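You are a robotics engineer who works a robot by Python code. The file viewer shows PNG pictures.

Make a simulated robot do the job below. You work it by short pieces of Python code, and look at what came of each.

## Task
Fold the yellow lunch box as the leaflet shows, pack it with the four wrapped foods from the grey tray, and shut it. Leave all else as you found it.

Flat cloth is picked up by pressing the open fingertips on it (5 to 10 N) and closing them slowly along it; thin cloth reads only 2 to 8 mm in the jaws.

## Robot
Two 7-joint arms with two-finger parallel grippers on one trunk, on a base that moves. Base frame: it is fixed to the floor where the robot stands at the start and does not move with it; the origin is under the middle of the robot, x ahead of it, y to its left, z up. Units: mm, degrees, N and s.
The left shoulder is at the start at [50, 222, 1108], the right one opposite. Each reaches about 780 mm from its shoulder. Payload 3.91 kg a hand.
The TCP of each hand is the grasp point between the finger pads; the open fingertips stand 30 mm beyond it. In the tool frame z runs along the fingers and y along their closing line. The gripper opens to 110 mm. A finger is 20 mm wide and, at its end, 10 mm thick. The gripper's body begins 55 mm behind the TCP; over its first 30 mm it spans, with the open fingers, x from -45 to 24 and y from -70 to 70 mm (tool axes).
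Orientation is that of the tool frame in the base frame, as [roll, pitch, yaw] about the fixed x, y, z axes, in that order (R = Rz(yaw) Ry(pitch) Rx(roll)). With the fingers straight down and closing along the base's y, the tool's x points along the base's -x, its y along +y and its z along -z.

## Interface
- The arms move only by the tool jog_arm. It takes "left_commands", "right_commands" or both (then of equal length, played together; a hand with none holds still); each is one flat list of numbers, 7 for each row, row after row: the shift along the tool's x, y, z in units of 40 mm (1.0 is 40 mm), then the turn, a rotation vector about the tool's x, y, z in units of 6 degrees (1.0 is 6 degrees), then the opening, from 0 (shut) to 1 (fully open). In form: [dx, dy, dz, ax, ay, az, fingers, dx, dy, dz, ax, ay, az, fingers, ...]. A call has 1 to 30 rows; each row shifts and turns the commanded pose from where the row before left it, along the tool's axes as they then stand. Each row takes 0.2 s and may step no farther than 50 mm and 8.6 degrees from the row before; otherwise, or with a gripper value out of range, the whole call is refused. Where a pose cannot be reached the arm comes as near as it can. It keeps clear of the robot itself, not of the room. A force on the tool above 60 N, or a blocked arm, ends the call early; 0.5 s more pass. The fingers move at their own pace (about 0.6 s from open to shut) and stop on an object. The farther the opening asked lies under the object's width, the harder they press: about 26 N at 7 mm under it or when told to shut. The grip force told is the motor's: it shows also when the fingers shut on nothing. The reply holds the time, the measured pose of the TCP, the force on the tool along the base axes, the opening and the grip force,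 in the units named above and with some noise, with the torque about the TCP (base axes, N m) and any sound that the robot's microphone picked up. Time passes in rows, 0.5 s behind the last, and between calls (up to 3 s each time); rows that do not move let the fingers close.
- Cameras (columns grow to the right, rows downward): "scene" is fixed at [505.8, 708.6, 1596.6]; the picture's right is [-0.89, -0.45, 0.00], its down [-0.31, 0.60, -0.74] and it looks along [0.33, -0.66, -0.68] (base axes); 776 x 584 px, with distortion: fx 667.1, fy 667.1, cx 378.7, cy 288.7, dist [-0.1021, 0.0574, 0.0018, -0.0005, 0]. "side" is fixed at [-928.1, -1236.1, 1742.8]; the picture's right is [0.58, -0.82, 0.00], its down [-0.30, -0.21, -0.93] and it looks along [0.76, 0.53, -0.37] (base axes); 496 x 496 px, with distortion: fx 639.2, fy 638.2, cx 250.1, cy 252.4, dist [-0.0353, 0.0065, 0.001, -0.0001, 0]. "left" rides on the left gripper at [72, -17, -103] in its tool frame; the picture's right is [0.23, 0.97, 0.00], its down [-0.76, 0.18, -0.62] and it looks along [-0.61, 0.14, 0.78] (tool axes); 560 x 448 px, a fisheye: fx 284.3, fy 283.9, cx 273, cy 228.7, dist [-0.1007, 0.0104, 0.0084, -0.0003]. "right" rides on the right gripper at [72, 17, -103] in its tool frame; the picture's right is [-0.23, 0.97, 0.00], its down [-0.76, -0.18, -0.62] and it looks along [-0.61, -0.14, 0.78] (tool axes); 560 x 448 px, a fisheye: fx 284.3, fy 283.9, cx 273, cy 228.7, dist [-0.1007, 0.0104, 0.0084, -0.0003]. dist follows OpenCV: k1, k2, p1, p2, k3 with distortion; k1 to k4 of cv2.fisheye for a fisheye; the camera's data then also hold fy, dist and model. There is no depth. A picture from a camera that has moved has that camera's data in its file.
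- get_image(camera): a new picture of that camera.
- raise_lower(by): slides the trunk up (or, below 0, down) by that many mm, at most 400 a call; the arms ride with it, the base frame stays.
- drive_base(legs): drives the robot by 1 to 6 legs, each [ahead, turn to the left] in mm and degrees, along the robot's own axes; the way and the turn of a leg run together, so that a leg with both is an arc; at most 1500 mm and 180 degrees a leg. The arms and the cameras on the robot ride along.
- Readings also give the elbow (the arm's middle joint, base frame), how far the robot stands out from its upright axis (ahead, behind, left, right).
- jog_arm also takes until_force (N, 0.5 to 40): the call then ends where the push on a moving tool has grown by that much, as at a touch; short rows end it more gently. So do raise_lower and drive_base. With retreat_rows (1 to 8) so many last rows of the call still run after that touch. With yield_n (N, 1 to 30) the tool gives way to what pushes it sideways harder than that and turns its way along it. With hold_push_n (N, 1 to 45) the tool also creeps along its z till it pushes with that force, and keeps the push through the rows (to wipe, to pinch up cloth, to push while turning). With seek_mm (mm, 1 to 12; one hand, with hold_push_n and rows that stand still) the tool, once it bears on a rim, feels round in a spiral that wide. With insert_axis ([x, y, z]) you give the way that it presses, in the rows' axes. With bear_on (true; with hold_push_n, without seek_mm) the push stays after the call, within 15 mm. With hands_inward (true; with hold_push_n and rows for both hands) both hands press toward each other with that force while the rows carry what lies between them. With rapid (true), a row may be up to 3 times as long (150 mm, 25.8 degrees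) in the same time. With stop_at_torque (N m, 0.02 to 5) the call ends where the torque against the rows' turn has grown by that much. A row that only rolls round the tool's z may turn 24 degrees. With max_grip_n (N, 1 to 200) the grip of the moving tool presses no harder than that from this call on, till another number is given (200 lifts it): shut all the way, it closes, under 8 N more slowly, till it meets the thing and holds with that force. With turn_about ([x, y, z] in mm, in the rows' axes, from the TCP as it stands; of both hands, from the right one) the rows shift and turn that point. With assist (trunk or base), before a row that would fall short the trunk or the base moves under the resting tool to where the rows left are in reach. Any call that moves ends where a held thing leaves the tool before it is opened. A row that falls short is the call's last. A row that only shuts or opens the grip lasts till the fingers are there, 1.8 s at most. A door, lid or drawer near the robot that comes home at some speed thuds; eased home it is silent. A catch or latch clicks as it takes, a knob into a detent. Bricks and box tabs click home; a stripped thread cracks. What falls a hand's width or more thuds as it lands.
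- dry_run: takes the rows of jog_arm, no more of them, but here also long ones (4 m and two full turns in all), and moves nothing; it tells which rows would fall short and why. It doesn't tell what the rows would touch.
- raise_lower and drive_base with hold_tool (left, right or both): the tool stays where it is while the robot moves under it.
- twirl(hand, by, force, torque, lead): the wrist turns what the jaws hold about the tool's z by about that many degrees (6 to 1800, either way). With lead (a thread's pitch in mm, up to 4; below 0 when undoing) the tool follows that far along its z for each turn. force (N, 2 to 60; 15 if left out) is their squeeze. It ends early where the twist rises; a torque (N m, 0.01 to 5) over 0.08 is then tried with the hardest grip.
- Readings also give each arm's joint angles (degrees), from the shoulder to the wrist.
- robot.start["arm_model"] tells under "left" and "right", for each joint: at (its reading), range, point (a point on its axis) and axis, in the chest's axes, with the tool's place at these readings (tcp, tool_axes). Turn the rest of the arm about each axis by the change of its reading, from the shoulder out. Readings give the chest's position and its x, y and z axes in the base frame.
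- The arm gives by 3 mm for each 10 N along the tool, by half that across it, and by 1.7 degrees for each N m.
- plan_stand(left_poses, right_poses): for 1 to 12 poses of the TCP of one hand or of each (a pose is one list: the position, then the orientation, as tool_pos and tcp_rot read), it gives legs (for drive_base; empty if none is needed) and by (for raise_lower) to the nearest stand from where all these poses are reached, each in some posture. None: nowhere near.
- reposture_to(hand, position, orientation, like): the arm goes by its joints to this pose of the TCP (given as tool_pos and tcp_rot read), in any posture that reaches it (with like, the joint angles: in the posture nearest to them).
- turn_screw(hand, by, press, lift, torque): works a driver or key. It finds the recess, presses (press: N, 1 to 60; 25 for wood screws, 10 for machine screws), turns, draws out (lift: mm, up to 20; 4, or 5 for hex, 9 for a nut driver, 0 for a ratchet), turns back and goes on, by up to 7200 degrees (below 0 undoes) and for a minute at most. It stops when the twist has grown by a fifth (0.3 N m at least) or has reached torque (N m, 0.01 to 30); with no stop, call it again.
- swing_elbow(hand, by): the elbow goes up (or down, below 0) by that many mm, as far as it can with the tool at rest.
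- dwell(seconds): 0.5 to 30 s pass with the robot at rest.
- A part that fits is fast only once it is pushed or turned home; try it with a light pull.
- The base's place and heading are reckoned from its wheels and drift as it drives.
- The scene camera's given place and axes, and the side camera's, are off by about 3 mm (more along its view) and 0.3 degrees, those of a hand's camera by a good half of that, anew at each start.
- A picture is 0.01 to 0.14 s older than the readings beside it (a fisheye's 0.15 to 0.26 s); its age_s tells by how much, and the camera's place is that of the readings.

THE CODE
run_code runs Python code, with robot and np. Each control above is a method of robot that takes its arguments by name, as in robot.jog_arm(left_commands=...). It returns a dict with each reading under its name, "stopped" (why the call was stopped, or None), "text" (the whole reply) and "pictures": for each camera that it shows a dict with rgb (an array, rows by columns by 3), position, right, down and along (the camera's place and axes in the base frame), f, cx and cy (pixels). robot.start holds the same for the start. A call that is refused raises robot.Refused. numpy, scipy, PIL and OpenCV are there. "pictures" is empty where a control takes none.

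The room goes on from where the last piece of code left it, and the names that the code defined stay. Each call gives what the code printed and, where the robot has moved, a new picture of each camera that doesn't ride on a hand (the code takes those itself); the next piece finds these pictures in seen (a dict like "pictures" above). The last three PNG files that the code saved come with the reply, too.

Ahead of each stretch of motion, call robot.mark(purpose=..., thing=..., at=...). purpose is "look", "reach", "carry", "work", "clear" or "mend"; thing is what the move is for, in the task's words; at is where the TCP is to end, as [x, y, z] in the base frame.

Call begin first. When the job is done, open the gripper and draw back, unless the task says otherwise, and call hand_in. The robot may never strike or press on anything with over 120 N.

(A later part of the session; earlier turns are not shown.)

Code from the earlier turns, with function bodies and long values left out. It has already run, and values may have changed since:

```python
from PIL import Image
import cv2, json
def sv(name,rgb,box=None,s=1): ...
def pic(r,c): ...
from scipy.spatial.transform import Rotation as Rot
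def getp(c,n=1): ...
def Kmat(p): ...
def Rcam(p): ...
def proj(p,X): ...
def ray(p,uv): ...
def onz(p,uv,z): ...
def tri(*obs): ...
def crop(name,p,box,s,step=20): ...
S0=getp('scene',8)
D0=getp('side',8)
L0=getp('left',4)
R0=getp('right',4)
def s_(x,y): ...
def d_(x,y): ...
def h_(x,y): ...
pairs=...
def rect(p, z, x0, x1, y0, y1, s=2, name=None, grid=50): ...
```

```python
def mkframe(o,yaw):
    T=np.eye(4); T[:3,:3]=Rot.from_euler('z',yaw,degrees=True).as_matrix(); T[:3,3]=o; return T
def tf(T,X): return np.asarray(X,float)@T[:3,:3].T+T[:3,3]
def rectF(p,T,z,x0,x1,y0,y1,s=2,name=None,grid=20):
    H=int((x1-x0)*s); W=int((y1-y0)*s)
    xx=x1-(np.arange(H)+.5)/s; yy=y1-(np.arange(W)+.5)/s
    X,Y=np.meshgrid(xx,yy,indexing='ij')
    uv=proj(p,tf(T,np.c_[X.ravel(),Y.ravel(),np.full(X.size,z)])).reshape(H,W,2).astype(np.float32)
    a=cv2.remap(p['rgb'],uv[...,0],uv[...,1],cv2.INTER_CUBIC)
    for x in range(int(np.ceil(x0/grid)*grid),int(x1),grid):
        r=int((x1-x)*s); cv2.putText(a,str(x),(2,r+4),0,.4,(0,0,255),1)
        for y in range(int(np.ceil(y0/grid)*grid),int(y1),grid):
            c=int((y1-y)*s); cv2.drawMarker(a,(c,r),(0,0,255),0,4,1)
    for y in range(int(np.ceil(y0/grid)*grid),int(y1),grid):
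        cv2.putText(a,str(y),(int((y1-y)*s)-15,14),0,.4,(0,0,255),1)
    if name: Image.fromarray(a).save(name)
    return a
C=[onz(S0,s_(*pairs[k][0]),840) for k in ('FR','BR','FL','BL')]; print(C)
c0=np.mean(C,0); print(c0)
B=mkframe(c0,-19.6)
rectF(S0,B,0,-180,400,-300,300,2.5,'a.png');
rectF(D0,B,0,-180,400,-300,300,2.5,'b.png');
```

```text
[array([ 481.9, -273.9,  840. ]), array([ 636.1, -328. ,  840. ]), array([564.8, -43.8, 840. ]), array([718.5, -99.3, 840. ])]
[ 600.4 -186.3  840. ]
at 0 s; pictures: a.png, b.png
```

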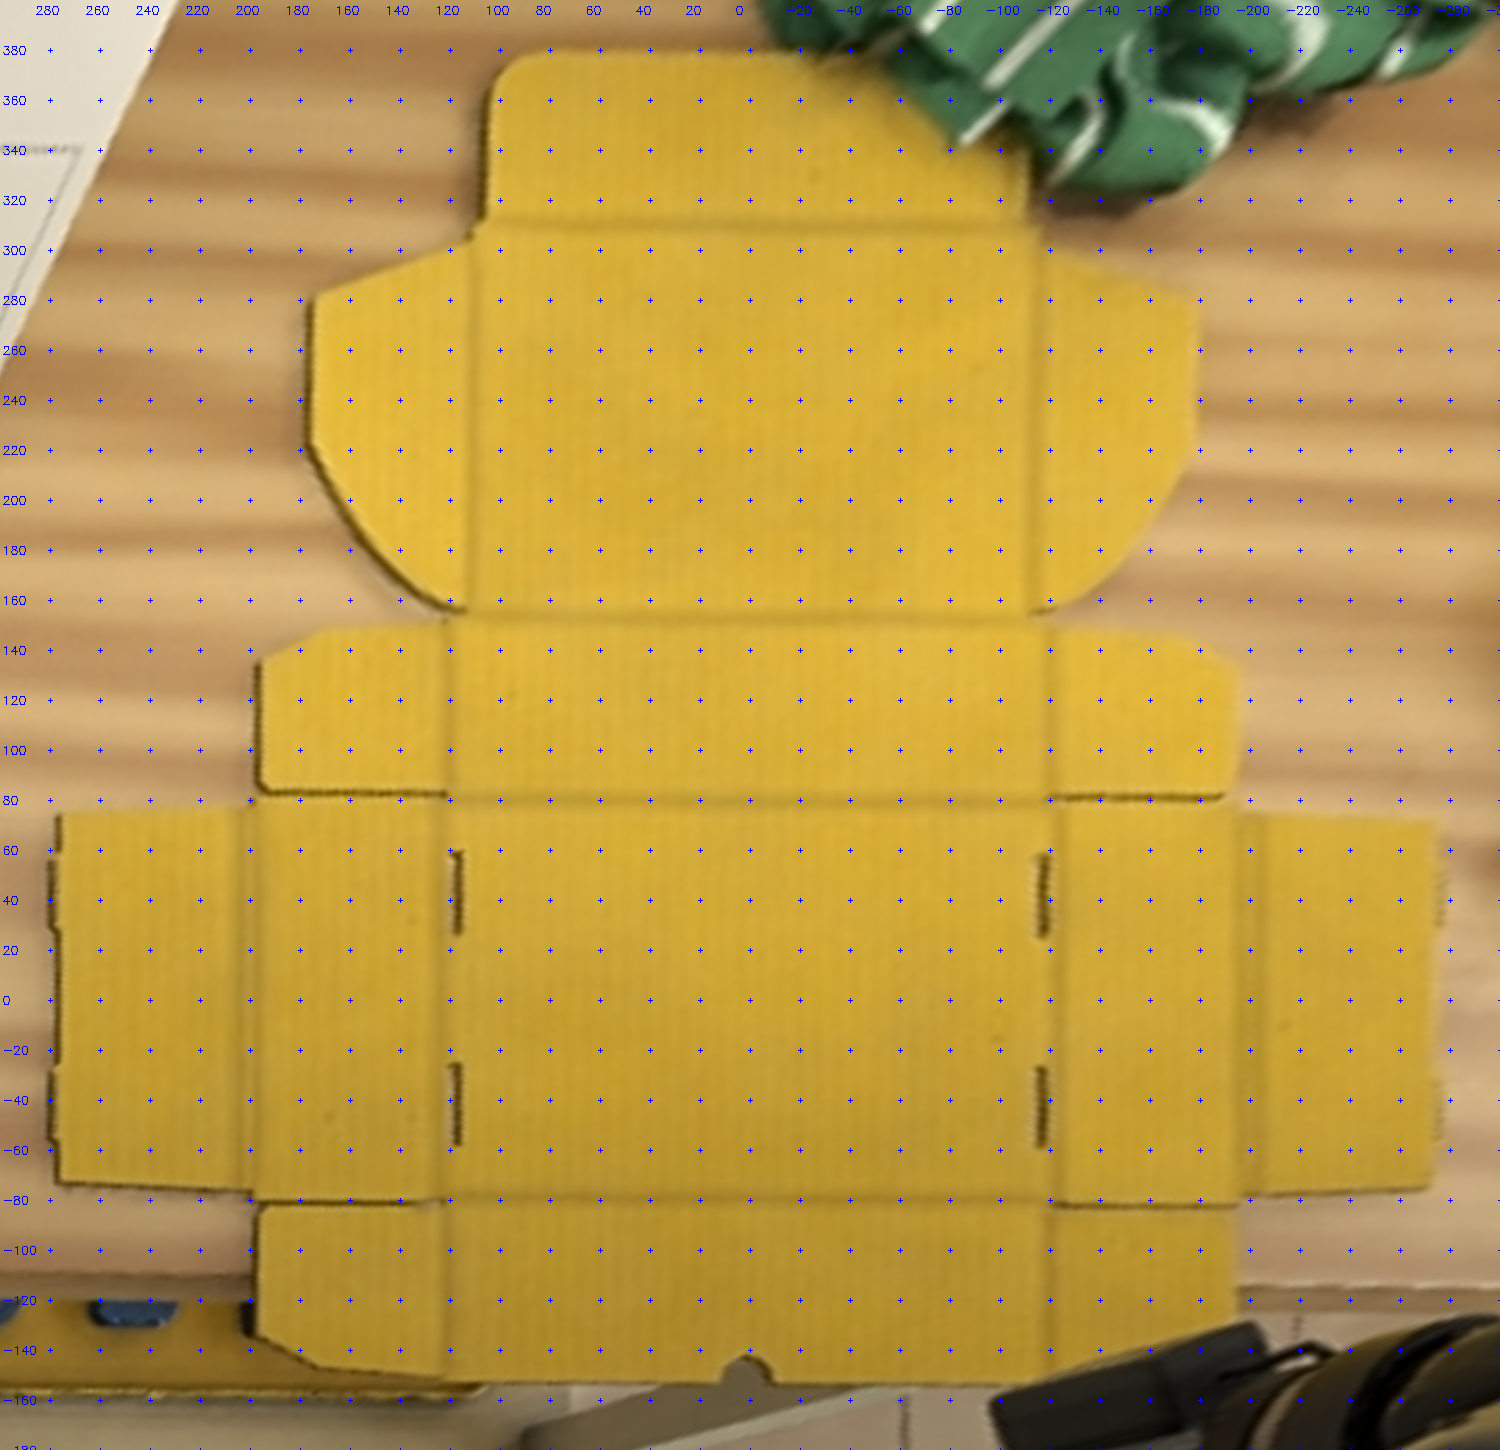

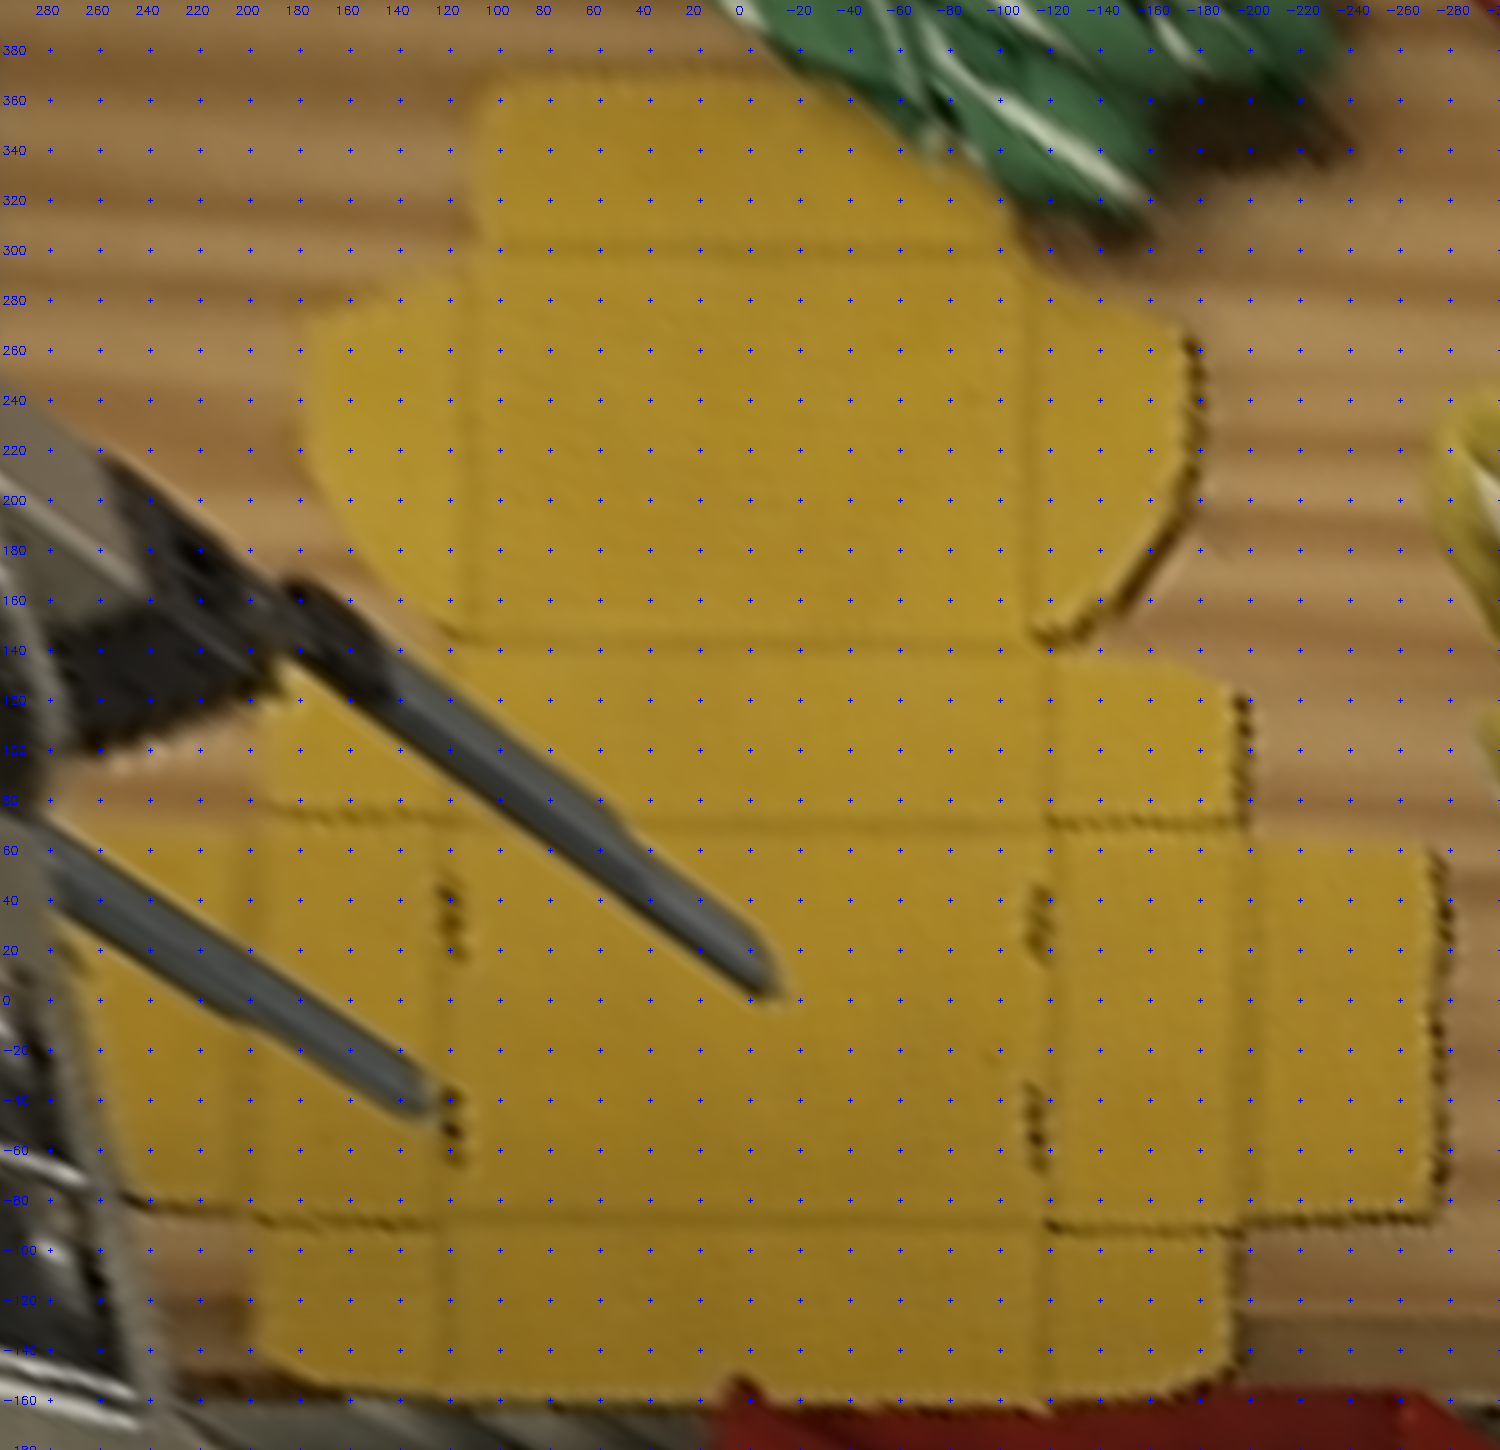

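```python
crop('a.png',D0,(0,90,496,496),3,20); crop('b.png',S0,(80,370,420,584),4,20); crop('c.png',S0,(300,300,776,584),3,20)
```

```text
at 0 s; pictures: a.png, b.png, c.png
```

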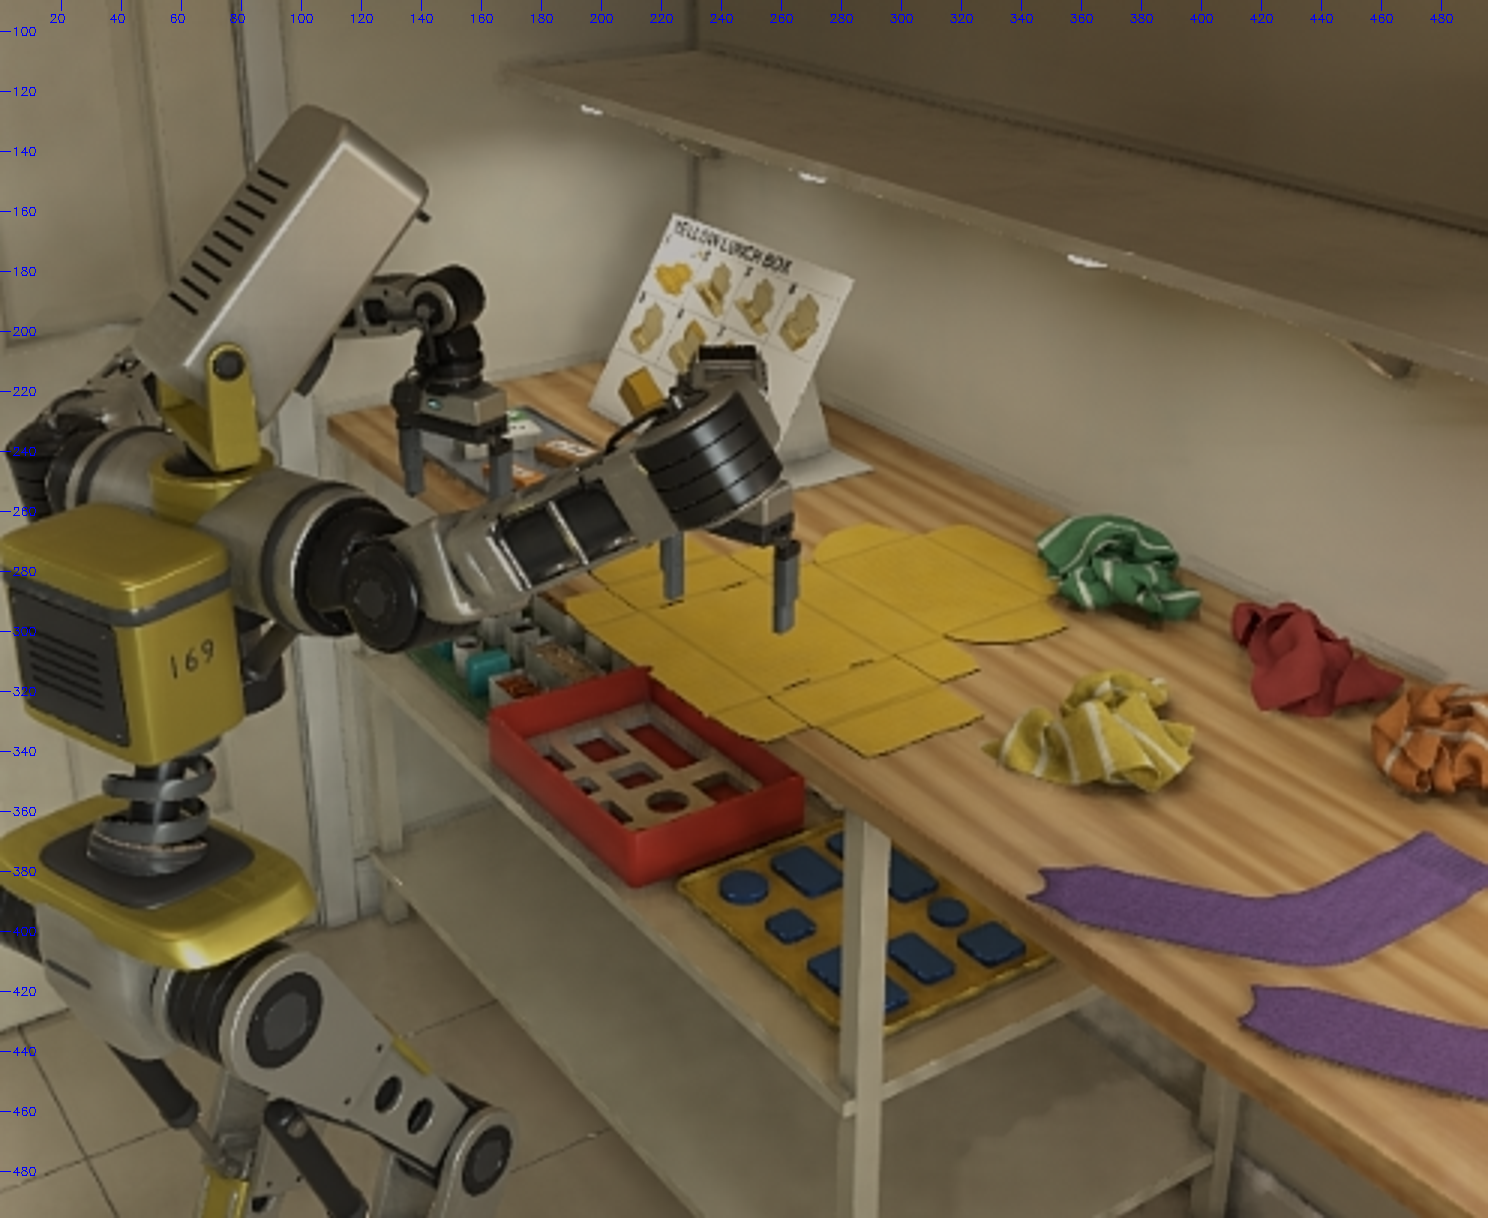

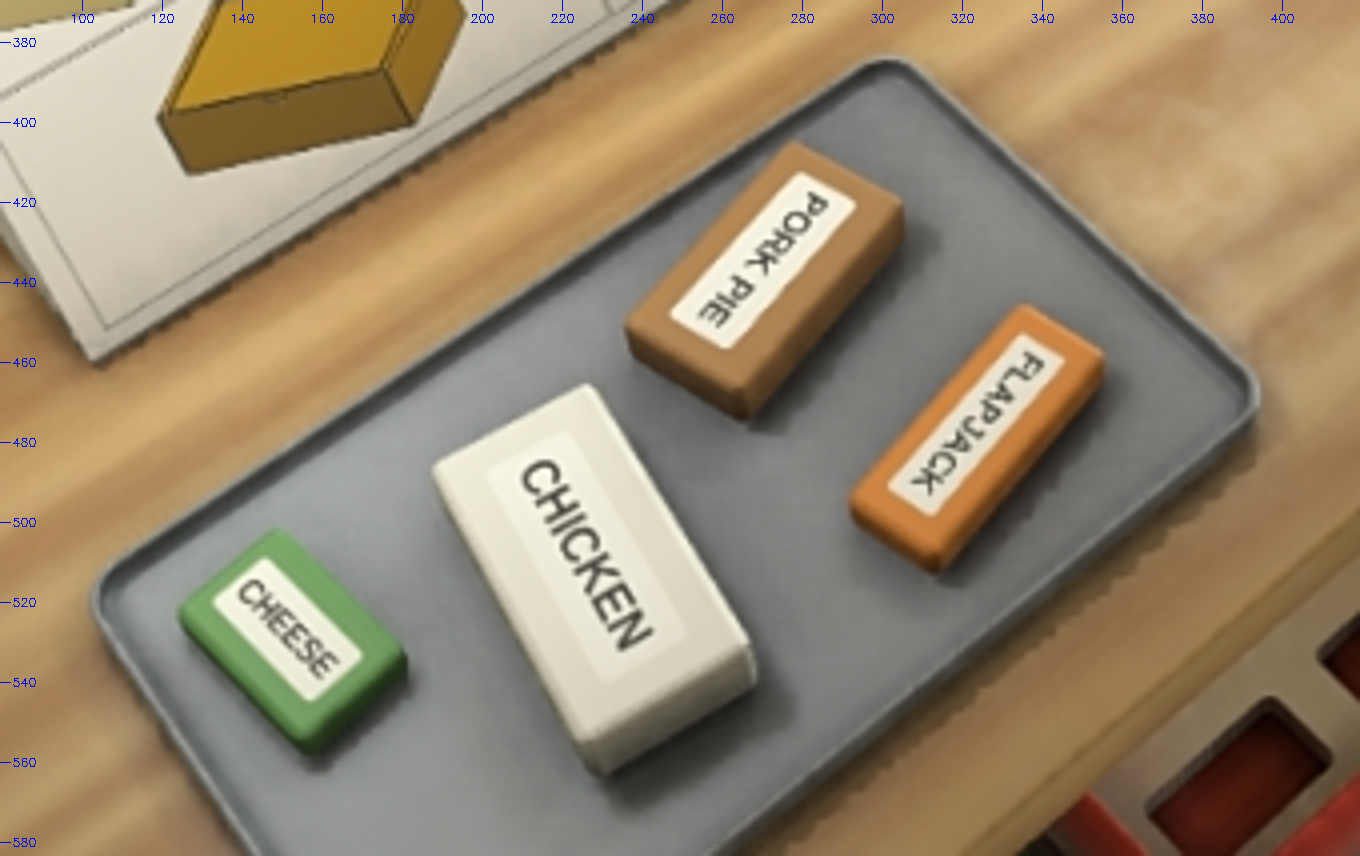

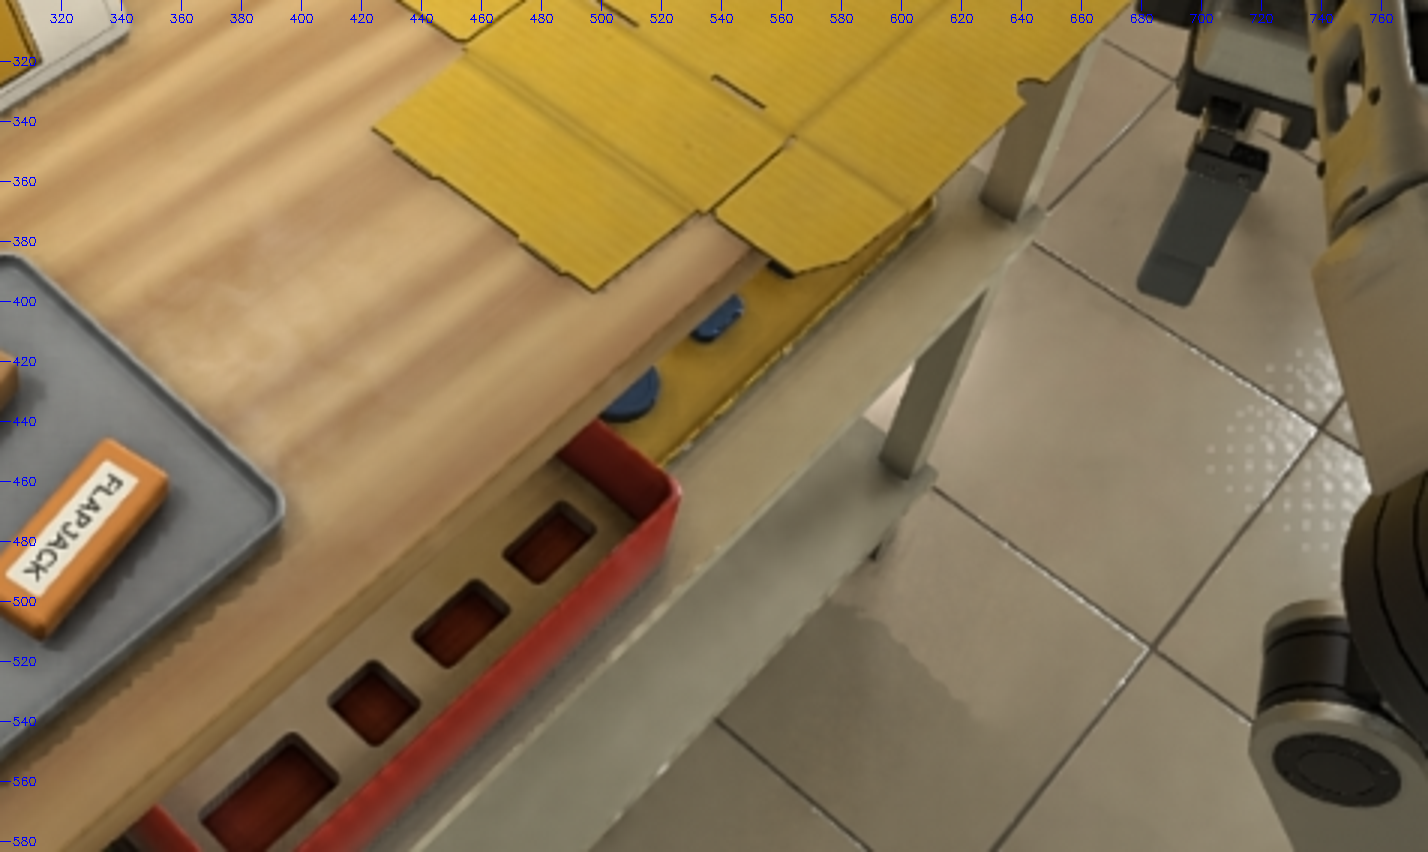

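```python
Bi=np.linalg.inv(B)
def da(x,y): return (x/3-.5,90+y/3-.5)
def sc(x,y): return (300+x/3-.5,300+y/3-.5)
def T3(*o):
    X,e=tri(*o); print(X,tf(Bi,X),e)
T3((S0,sc(1045,212)),(D0,da(850,1105)))  # trolley shelf corner
T3((S0,sc(680,487)),(D0,da(635,838)))  # red box corner
T3((S0,(401,30)),(D0,da(1085,260)))  # lamp
T3((S0,(10,175)),(D0,da(812,177)))
T3((S0,(273,132)),(D0,da(855,280))) # leaflet top right
T3((S0,sc(1340,768)),(D0,da(485,1160))) 
T3((S0,sc(1165,295)),(R0,h_(765,293))) 
# kinematics
AM=robot.start['arm_model']
def fk(hand,q,full=False):
    m=AM[hand]; R=np.eye(3); t=np.zeros(3); pts=[]; axs=[]
    for i in range(7):
        a=np.array(m['axis'][i]); a=a/np.linalg.norm(a); p=np.array(m['point'][i])
        pts.append(R@p+t); axs.append(R@a)
        Ri=Rot.from_rotvec(a*np.radians(q[i]-m['at'][i])).as_matrix()
        t=t+R@(p-Ri@p); R=R@Ri
    P=R@np.array(m['tcp'])+t; O=R@np.array(m['tool_axes']).T
    return (P,O,np.array(pts),np.array(axs)) if full else (P,O)
for h in('left','right'):
    P,O,pts,ax=fk(h,AM[h]['at'],True); print(P,np.linalg.norm(np.diff(pts,axis=0),axis=1))
```

```text
[ 399.6 -425.8  461.8] [-108.8 -293.  -378.2] [1.9, 1.4]
[569.1 -19.5 540. ] [ -85.4  146.6 -300. ] [2.3, 1.2]
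[ 995.  -332.9 1172.3] [421.   -5.8 332.3] [9.1, 4.6]
[1315.1  250.6 1128.6] [526.8 651.3 288.6] [16.7, 5.2]
[1044.2   -6.4 1102.5] [357.8 318.4 262.5] [1.9, 0.7]
[ 154.  -120.6  401.3] [-442.5  -87.8 -438.7] [13.3, 7.5]
[ 398.5 -151.1  743.1] [-201.9  -34.5  -96.9] [32.1, 31.3]
[397.7  67.4 -82.6] [ 64.4  89.4 209.2  94.3 195.8  55. ]
[ 339.4 -318.2  -76.9] [ 64.4  89.3 209.3  94.3 195.9  55. ]
at 0 s; pictures: none, as the robot has not moved
```

```python
def uz_line(p,uv):
    r=Bi[:3,:3]@ray(p,uv); o=tf(Bi,p['position']); return o[[0,2]],r[[0,2]]
def isect(a,b):
    t=np.linalg.solve(np.c_[a[1],-b[1]],b[0]-a[0]); return a[0]+t[0]*a[1]
print(isect(uz_line(S0,(401,30)),uz_line(D0,da(1085,260))), isect(uz_line(S0,(10,175)),uz_line(D0,da(812,177))))
print(isect(uz_line(S0,(200,101)),uz_line(D0,da(950,215))))
print('table edge',isect(uz_line(S0,sc(500,470)),uz_line(D0,da(1100,980))))
def sb(x,y): return (80+x/4-.5,370+y/4-.5)
for n,z,pts in [('chicken',880,[(432,468),(588,380),(753,645),(590,745)]),('pie',870,[(625,322),(793,140),(905,203),(745,397)]),('flap',860,[(850,497),(1025,302),(1106,353),(935,557)]),('cheese',860,[(178,607),(276,526),(405,652),(308,738)])]:
    Q=np.array([tf(Bi,onz(S0,sb(*q),z)) for q in pts]); print(n,Q.mean(0),np.linalg.norm(Q-np.roll(Q,1,0),axis=1))
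print(tf(Bi,[0,0,0]))
sv('a.png',S0['rgb'],(0,0,776,300),2)
```

```text
[233.3 417.3] [247.2 414.1]
[228.8 424. ]
table edge [-81.9 -69.3]
chicken [ 24.1 667.2  40. ] [107.3  53.2 107.7  52.4]
pie [ 77.4 561.7  30. ] [50.2 86.9 48.  87.1]
flap [-11.4 546.5  20. ] [34.3 87.9 33.2 88.2]
cheese [ 75.5 743.3  20. ] [63.8 36.1 63.6 35.5]
[-628.1  -25.9 -840. ]
at 0 s; pictures: a.png
```

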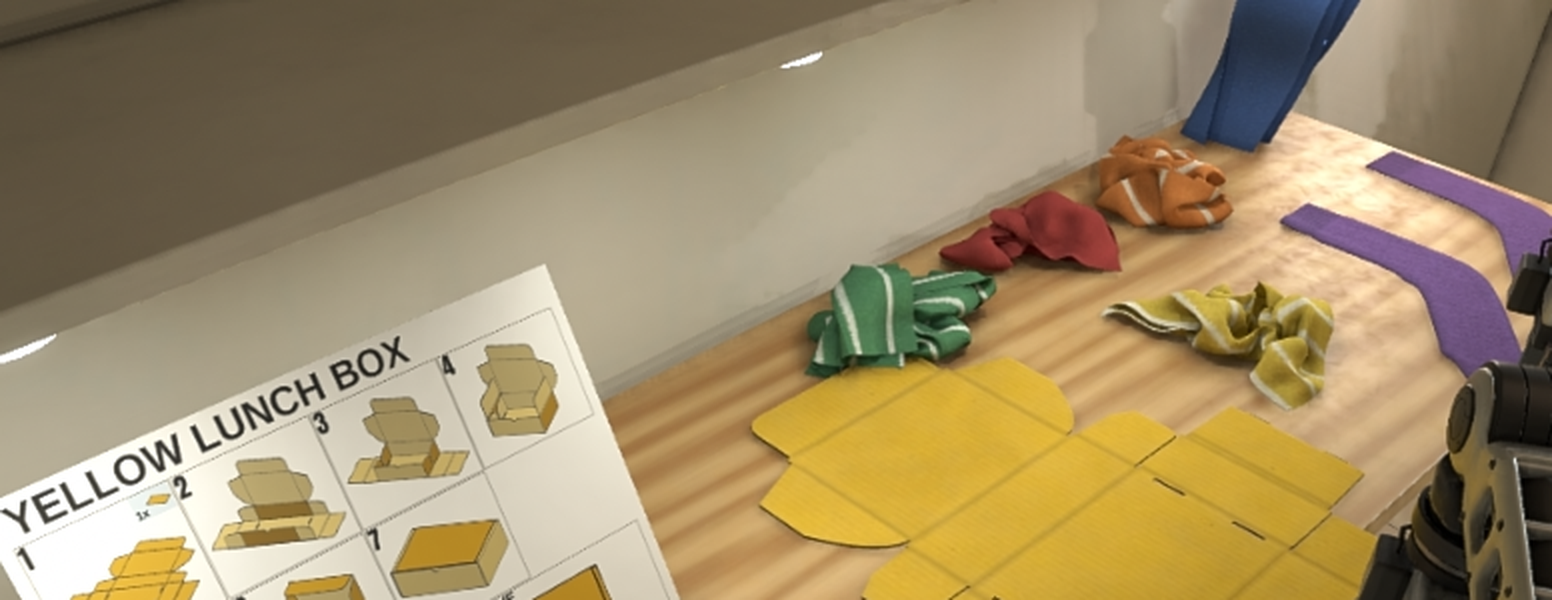

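```python
from scipy.spatial.transform import Slerp
from scipy.optimize import least_squares
def unit(v): v=np.asarray(v,float); return v/np.linalg.norm(v)
def ori(z,x):
    z=unit(z); x=np.asarray(x,float); x=unit(x-z*(x@z)); return np.c_[x,np.cross(z,x),z]
def RA(ax,deg): return Rot.from_rotvec(unit(ax)*np.radians(deg)).as_matrix()
def eul(e): return Rot.from_euler('xyz',e,degrees=True).as_matrix()
def toe(R): return Rot.from_matrix(R).as_euler('xyz',degrees=True)
ST=dict(robot.start)
def cur(h): return np.array(ST[h+'_tool_pos'],float),eul(ST[h+'_tcp_rot'])
def rows_from(p0,R0,poses):
    out=[]
    for p,R,g in poses:
        d=R0.T@(p-p0)/40; a=np.degrees(Rot.from_matrix(R0.T@R).as_rotvec())/6
        out+= [float(x) for x in (*d,*a,g)]; p0,R0=p,R
    return out
def ik(hand,p,R,q0,w=0.02):
    rg=np.array(AM[hand]['range'])
    def f(q):
        P,O=fk(hand,q); return np.r_[P-p,200*Rot.from_matrix(O@R.T).as_rotvec(),w*(q-q0)]
    r=least_squares(f,np.clip(q0,rg[:,0]+3.01,rg[:,1]-3.01),bounds=(rg[:,0]+3,rg[:,1]-3),max_nfev=60)
    return r.x,np.linalg.norm(r.fun[:6])
U,V,Z=np.eye(3)
def emul(stand,poses,hand):
    # stand=(u,v) of robot centre in B, facing +u ; poses in B -> as seen from the present place
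    c=np.array(ST['chest position']); c[2]=0
    ps=[(np.array(p,float)-[stand[0],stand[1],-840]+c,R,1) for p,R in poses]
    r=robot.dry_run(**{hand+'_commands':rows_from(*cur(hand),ps)}); return r['text']
def arc_front(th,v=30,r=58):
    Rr=RA(V,th); return (np.array([-79,v,0])+Rr@np.array([-r-30+15,0,0]),Rr@ori(U,-V))
for so in (380,430,480):
    stand=(-113-so,170)
    ps=[((-200,30,120),ori((1,0,-1),-V)),((-200,30,0),ori(U,-V))]+[arc_front(t) for t in (0,30,60,90,120,90)]
    print(so,emul(stand,ps,'left'))
```

```text
380 left hand would fall short: row 2, 3, 4, 7, 8 (row 2: joint 2, 6 at its end (1 is at the shoulder); short by 94.0 mm and 36.0 degrees; another posture of the arm reaches the last pose; with assist the robot looks for a place from which the rows are in reach)
430 left hand would fall short: row 2, 3, 4, 7, 8 (row 2: joint 2, 6 at its end (1 is at the shoulder); short by 49.0 mm and 19.0 degrees; another posture of the arm reaches the last pose; with assist the robot looks for a place from which the rows are in reach)
480 left hand would fall short: row 2, 3, 4, 6, 7, 8 (row 2: joint 2, 5 at its end (1 is at the shoulder); short by 32.0 mm and 12.0 degrees; no clear posture reaches the last pose from here; it does with the base 100.0 mm ahead and 0.0 to the left; it does with the tool turned by [-11.0, -11.0, 0.0] degrees about the base axes; with assist the robot looks for a place from which the rows are in reach)
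at 0 s; pictures: scene, side
```

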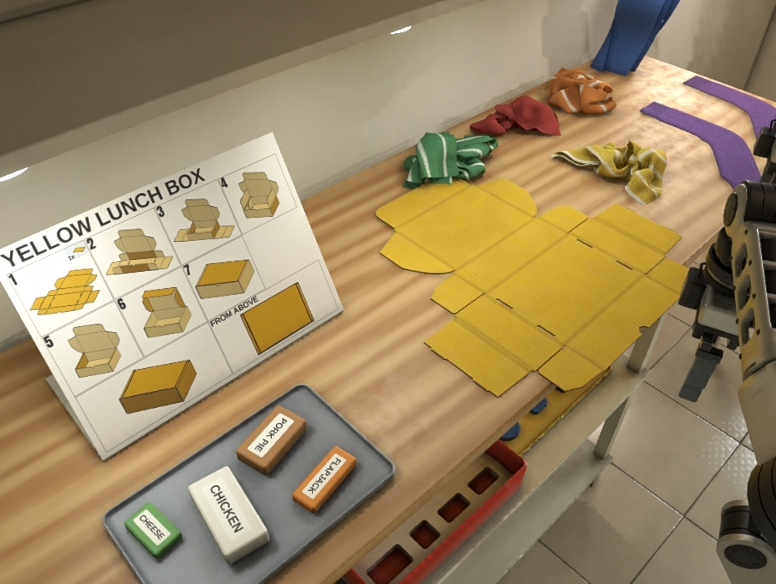

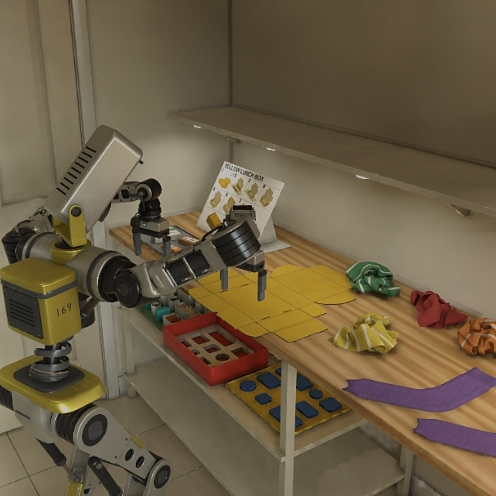

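```python
def emul(stand,poses,hand,dz=0):
    c=np.array(ST['chest position']); c[2]=0
    ps=[(np.array(p,float)-[stand[0],stand[1],-840+dz]+c,R,1) for p,R in poses]
    r=robot.dry_run(**{hand+'_commands':rows_from(*cur(hand),ps)}); return r['text'][:150]
def arcf(th,v,R0,r=58):
    Rr=RA(V,th); return (np.array([-79,v,0])+Rr@np.array([-r,0,0])-(Rr@R0)[:,2]*15,Rr@R0)
for hand,sg in (('left',1),('right',-1)):
  for so in (400,460):
    for yaw in (0,30):
      for cam in (1,-1):
        stand=(-113-so,90); v=sg*50
        R0=RA(Z,-sg*yaw)@ori(U,cam*V)
        ps=[((-200,v,120),RA(V,45)@R0),(arcf(0,v,R0)[0]-R0[:,2]*50,R0)]+[arcf(t,v,R0) for t in (0,30,60,90,120,90)]
        print(hand,so,yaw,cam,emul(stand,ps,hand))
```

```text
left 400 0 1 left hand would fall short: row 2, 3, 4, 6, 7, 8 (row 2: joint 2, 6 at its end (1 is at the shoulder); short by 52.0 mm and 20.0 degrees; another post
left 400 0 -1 left hand would fall short: row 2, 3, 4 (row 2: joint 2, 6 at its end (1 is at the shoulder); short by 52.0 mm and 20.0 degrees; another posture of th
left 400 30 1 left hand would fall short: row 2, 3, 4, 5, 6, 7, 8 (row 2: joint 4, 5 at its end (1 is at the shoulder); short by 103.0 mm and 38.0 degrees; another 
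left 400 30 -1 left hand would fall short: row 2, 3, 4, 5 (row 2: joint 4, 5 at its end (1 is at the shoulder); short by 99.0 mm and 36.0 degrees; another posture of
left 460 0 1 left hand would fall short: row 2, 6, 7, 8 (row 2: joint 2, 6 at its end (1 is at the shoulder); short by 20.0 mm and 8.0 degrees; another posture of 
left 460 0 -1 left hand would fall short: row 2, 7, 8 (row 2: joint 2, 6 at its end (1 is at the shoulder); short by 20.0 mm and 8.0 degrees; another posture of the
left 460 30 1 left hand would fall short: row 2, 3, 4, 5, 6, 7, 8 (row 2: joint 5 at its end (1 is at the shoulder); short by 100.0 mm and 36.0 degrees; another pos
left 460 30 -1 left hand would fall short: row 2, 3, 4, 5 (row 2: joint 5 at its end (1 is at the shoulder); short by 102.0 mm and 37.0 degrees; another posture of t
right 400 0 1 right hand would fall short: row 1, 2, 3, 4, 5, 7, 8 (row 1: joint 4 at its end (1 is at the shoulder); short by 98.0 mm and 49.0 degrees; another pos
right 400 0 -1 right hand would fall short: row 1, 2, 3, 4, 5, 6, 7, 8 (row 1: joint 4 at its end (1 is at the shoulder); short by 98.0 mm and 50.0 degrees; another 
right 400 30 1 right hand would fall short: row 1, 2, 3, 4, 5, 6, 7, 8 (row 1: joint 4 at its end (1 is at the shoulder); short by 67.0 mm and 31.0 degrees; another 
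right 400 30 -1 right hand would fall short: row 1, 2, 3, 4, 5, 6, 7, 8 (row 1: joint 4 at its end (1 is at the shoulder); short by 116.0 mm and 66.0 degrees; another
right 460 0 1 right hand would fall short: row 1, 2, 3, 4, 5, 6, 7, 8 (row 1: joint 4 at its end (1 is at the shoulder); short by 65.0 mm and 33.0 degrees; another 
right 460 0 -1 right hand would fall short: row 1, 2, 3, 4, 5, 6, 7, 8 (row 1: joint 4 at its end (1 is at the shoulder); short by 52.0 mm and 27.0 degrees; another 
right 460 30 1 right hand would fall short: row 1, 2, 3, 4, 5, 6, 7, 8 (row 1: joint 4 at its end (1 is at the shoulder); short by 17.0 mm and 8.0 degrees; another p
right 460 30 -1 right hand would fall short: row 1, 2, 3, 4, 5, 6, 7, 8 (row 1: joint 4 at its end (1 is at the shoulder); short by 89.0 mm and 51.0 degrees; another
at 0 s; pictures: scene, side
```

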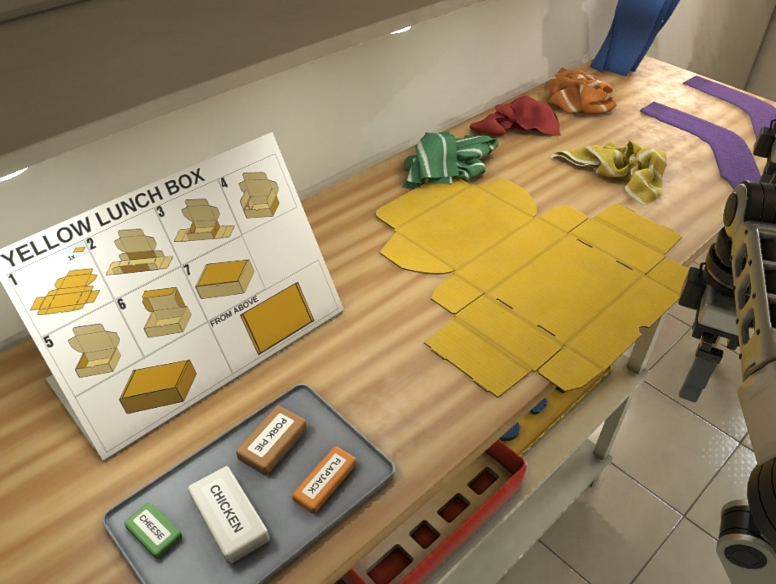

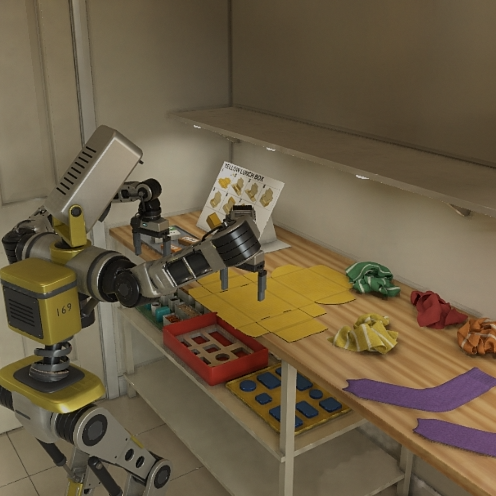

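```python
def hand_boxes(h,g):
    o=g*55; s=-17 if h=='left' else 17
    return [((-10,10),(o,o+10),(5,30)),((-10,10),(-o-10,-o),(5,30)),((-12,12),(o,o+14),(-55,5)),((-12,12),(-o-14,-o),(-55,5)),
            ((-45,24),(-70,70),(-85,-55)),((-42,35),(-62,62),(-130,-85)),((35,95),(s-25,s+25),(-140,-88)),((-42,42),(-42,42),(-230,-130))]
def corners(b): return np.array([[x,y,z] for x in b[0] for y in b[1] for z in b[2]],float)
EDG=[(0,1),(2,3),(4,5),(6,7),(0,2),(1,3),(4,6),(5,7),(0,4),(1,5),(2,6),(3,7)]
def overlay(name,p,box,s,segs,col=(255,0,0)):
    im=Image.fromarray(p['rgb']).crop(box); a=np.array(im.resize((im.width*s,im.height*s),Image.BICUBIC)).copy()
    for A,Bq in segs:
        uv=(proj(p,np.linspace(A,Bq,8))-box[:2]+.5)*s
        cv2.polylines(a,[np.clip(uv*8,-1e6,1e6).astype(np.int32)],False,col,1,cv2.LINE_AA,3)
    Image.fromarray(a).save(name)
def hand_segs(h,n=99):
    p,R=cur(h); out=[]
    for b in hand_boxes(h,ST[h+'_opening']/110)[:n]:
        c=corners(b)@R.T+p; out+=[(c[i],c[j]) for i,j in EDG]
    return out
overlay('a.png',D0,(110,165,290,310),7,hand_segs('left')+hand_segs('right'))
overlay('b.png',S0,(640,150,776,420),5,hand_segs('left')+hand_segs('right'))
for q4 in (100,120,135,144):
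    q=list(AM['left']['at']); q[3]=q4; P,O,pts,ax=fk('left',q,True); print(q4,np.linalg.norm(pts[5]-pts[1]))
print(max(np.linalg.norm((lambda r:r[2][5]-r[2][1])(fk('left',[0,0,0,a,0,0,0],True))) for a in range(2,60)))
```

```text
100 407.08543845098836
120 327.5040357015701
135 261.16114365407884
144 219.14825212881266
586.9576075445126
at 0 s; pictures: a.png, b.png
```

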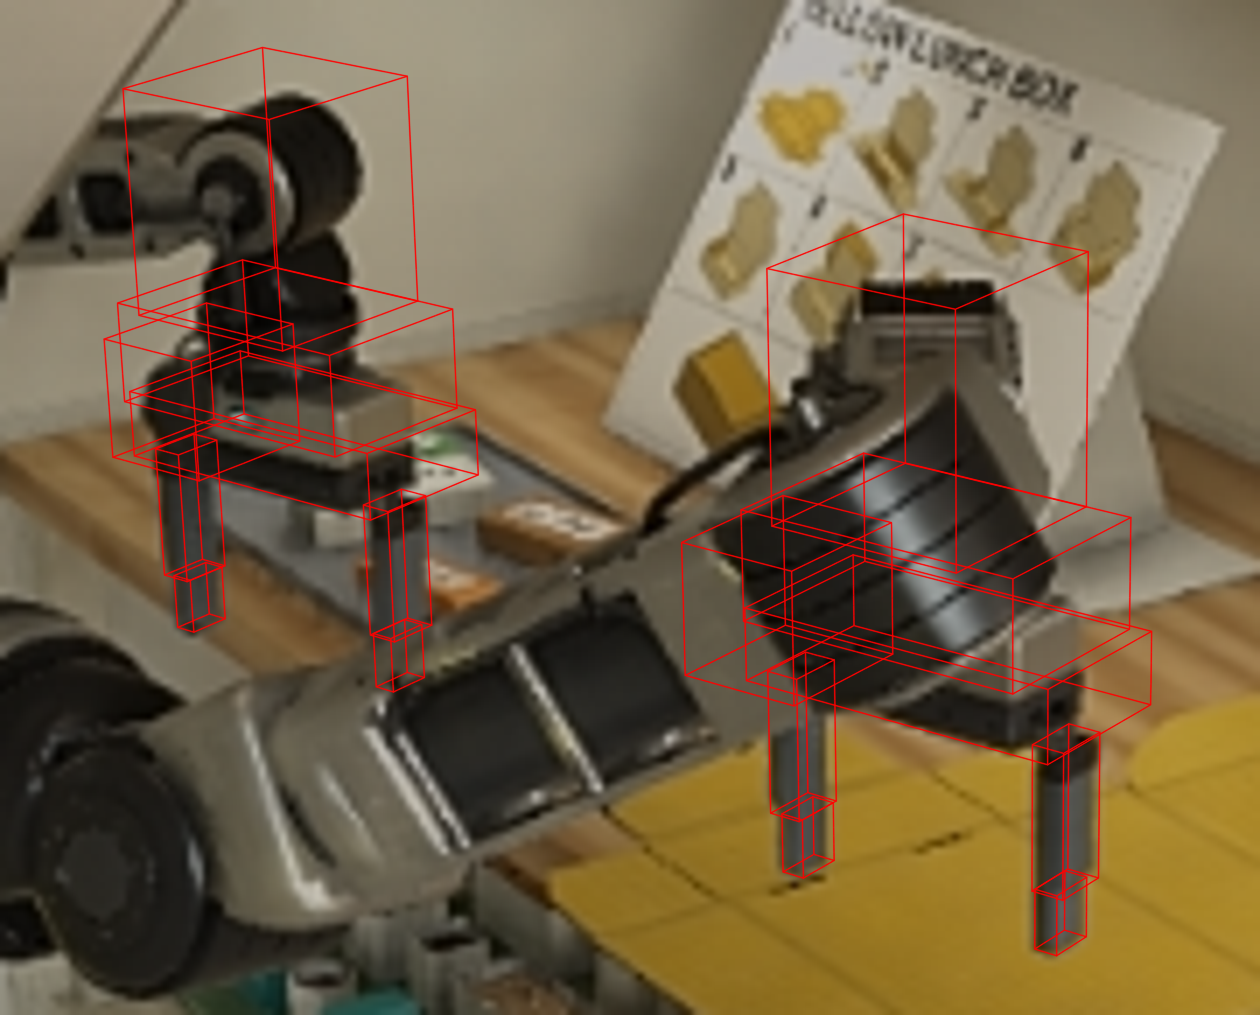

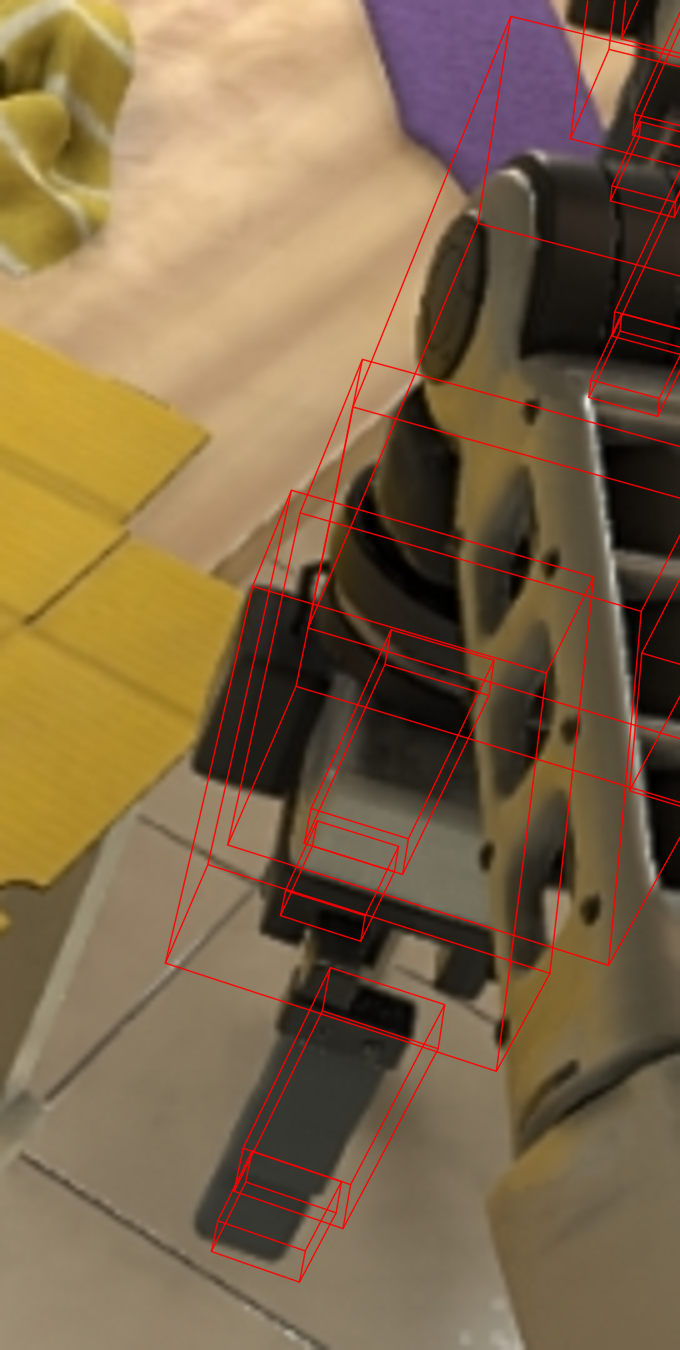

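```python
crop('a.png',L0,(0,90,280,320),5); crop('b.png',R0,(200,130,540,300),4); crop('c.png',S0,(660,340,740,420),10,10)
```

```text
Traceback (most recent call last):
  File "code12", line 2, in <module>
    crop('a.png',L0,(0,90,280,320),5); crop('b.png',R0,(200,130,540,300),4); crop('c.png',S0,(660,340,740,420),10,10)
                                       ~~~~^^^^^^^^^^^^^^^^^^^^^^^^^^^^^^^^
  File "code2", line 38, in crop
    im=Image.fromarray(p['rgb']).crop(box); im=im.resize((im.width*s,im.height*s),Image.BICUBIC); a=np.array(im).copy()
                       ~^^^^^^^
IndexError: only integers, slices (`:`), ellipsis (`...`), numpy.newaxis (`None`) and integer or boolean arrays are valid indices
at 0 s; pictures: a.png
```

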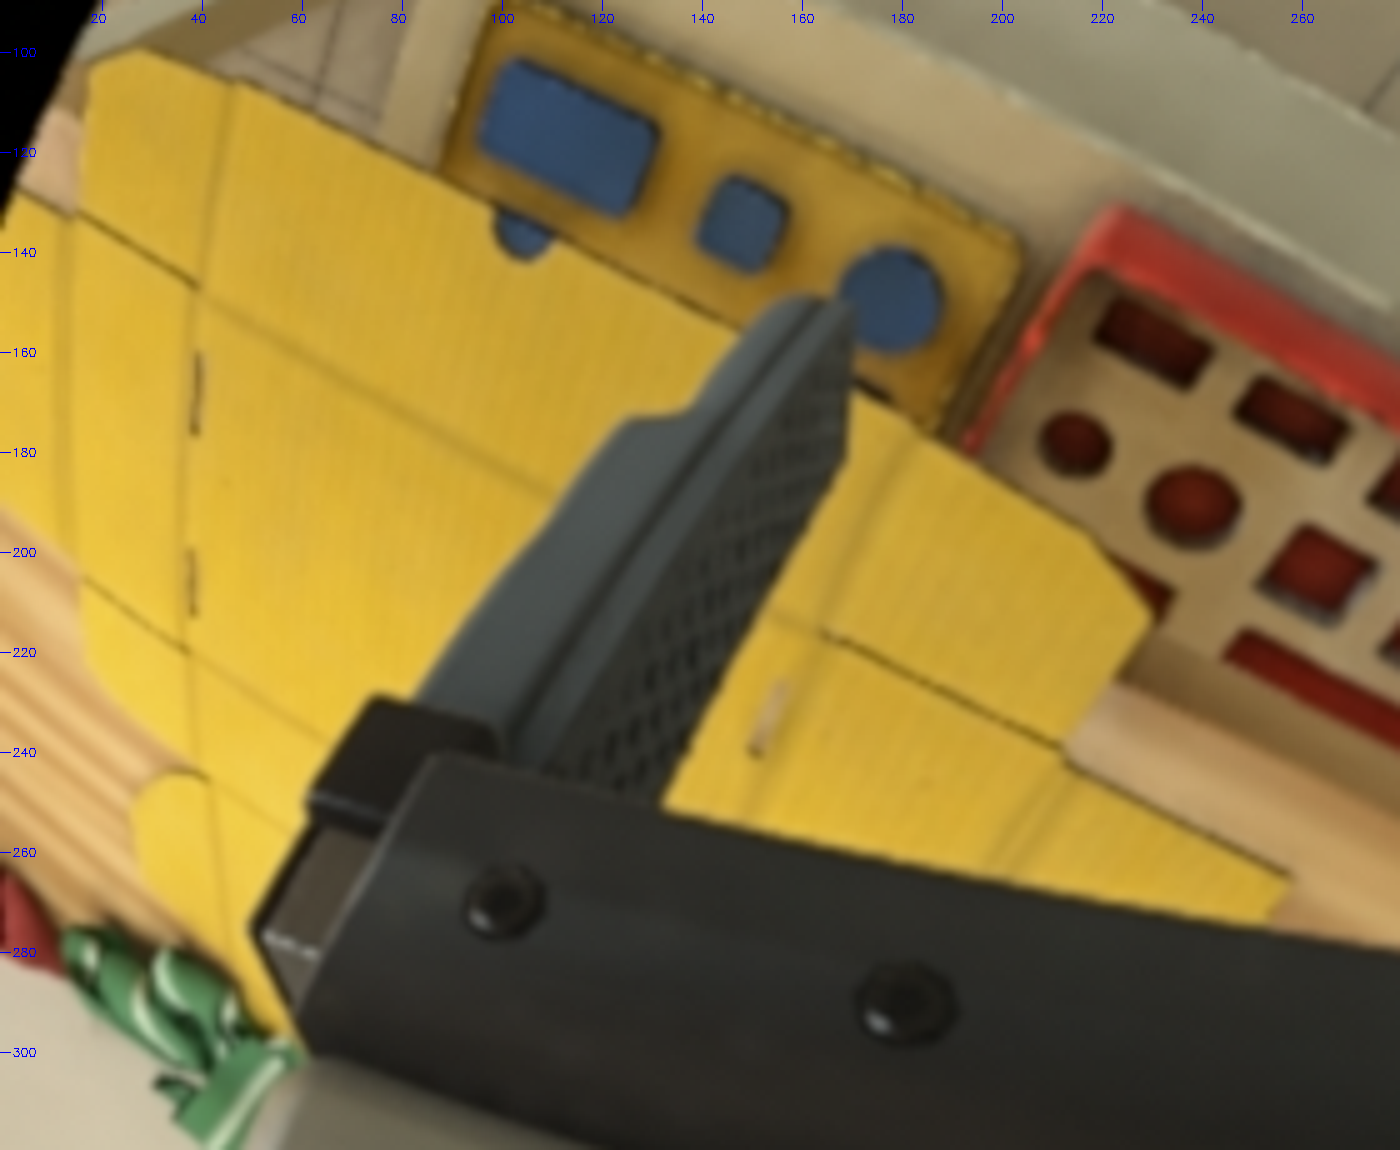

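```python
RC0=getp('right',4); LC0=L0
crop('b.png',RC0,(200,130,540,300),4); crop('c.png',S0,(660,340,740,420),10,10)
print(RC0['position'],LC0['position'],RC0['along'])
```

```text
[ 267.8 -301.  1134.3] [ 325.1   51.  1127.9] [ 0.6 -0.1 -0.8]
at 0 s; pictures: b.png, c.png
```

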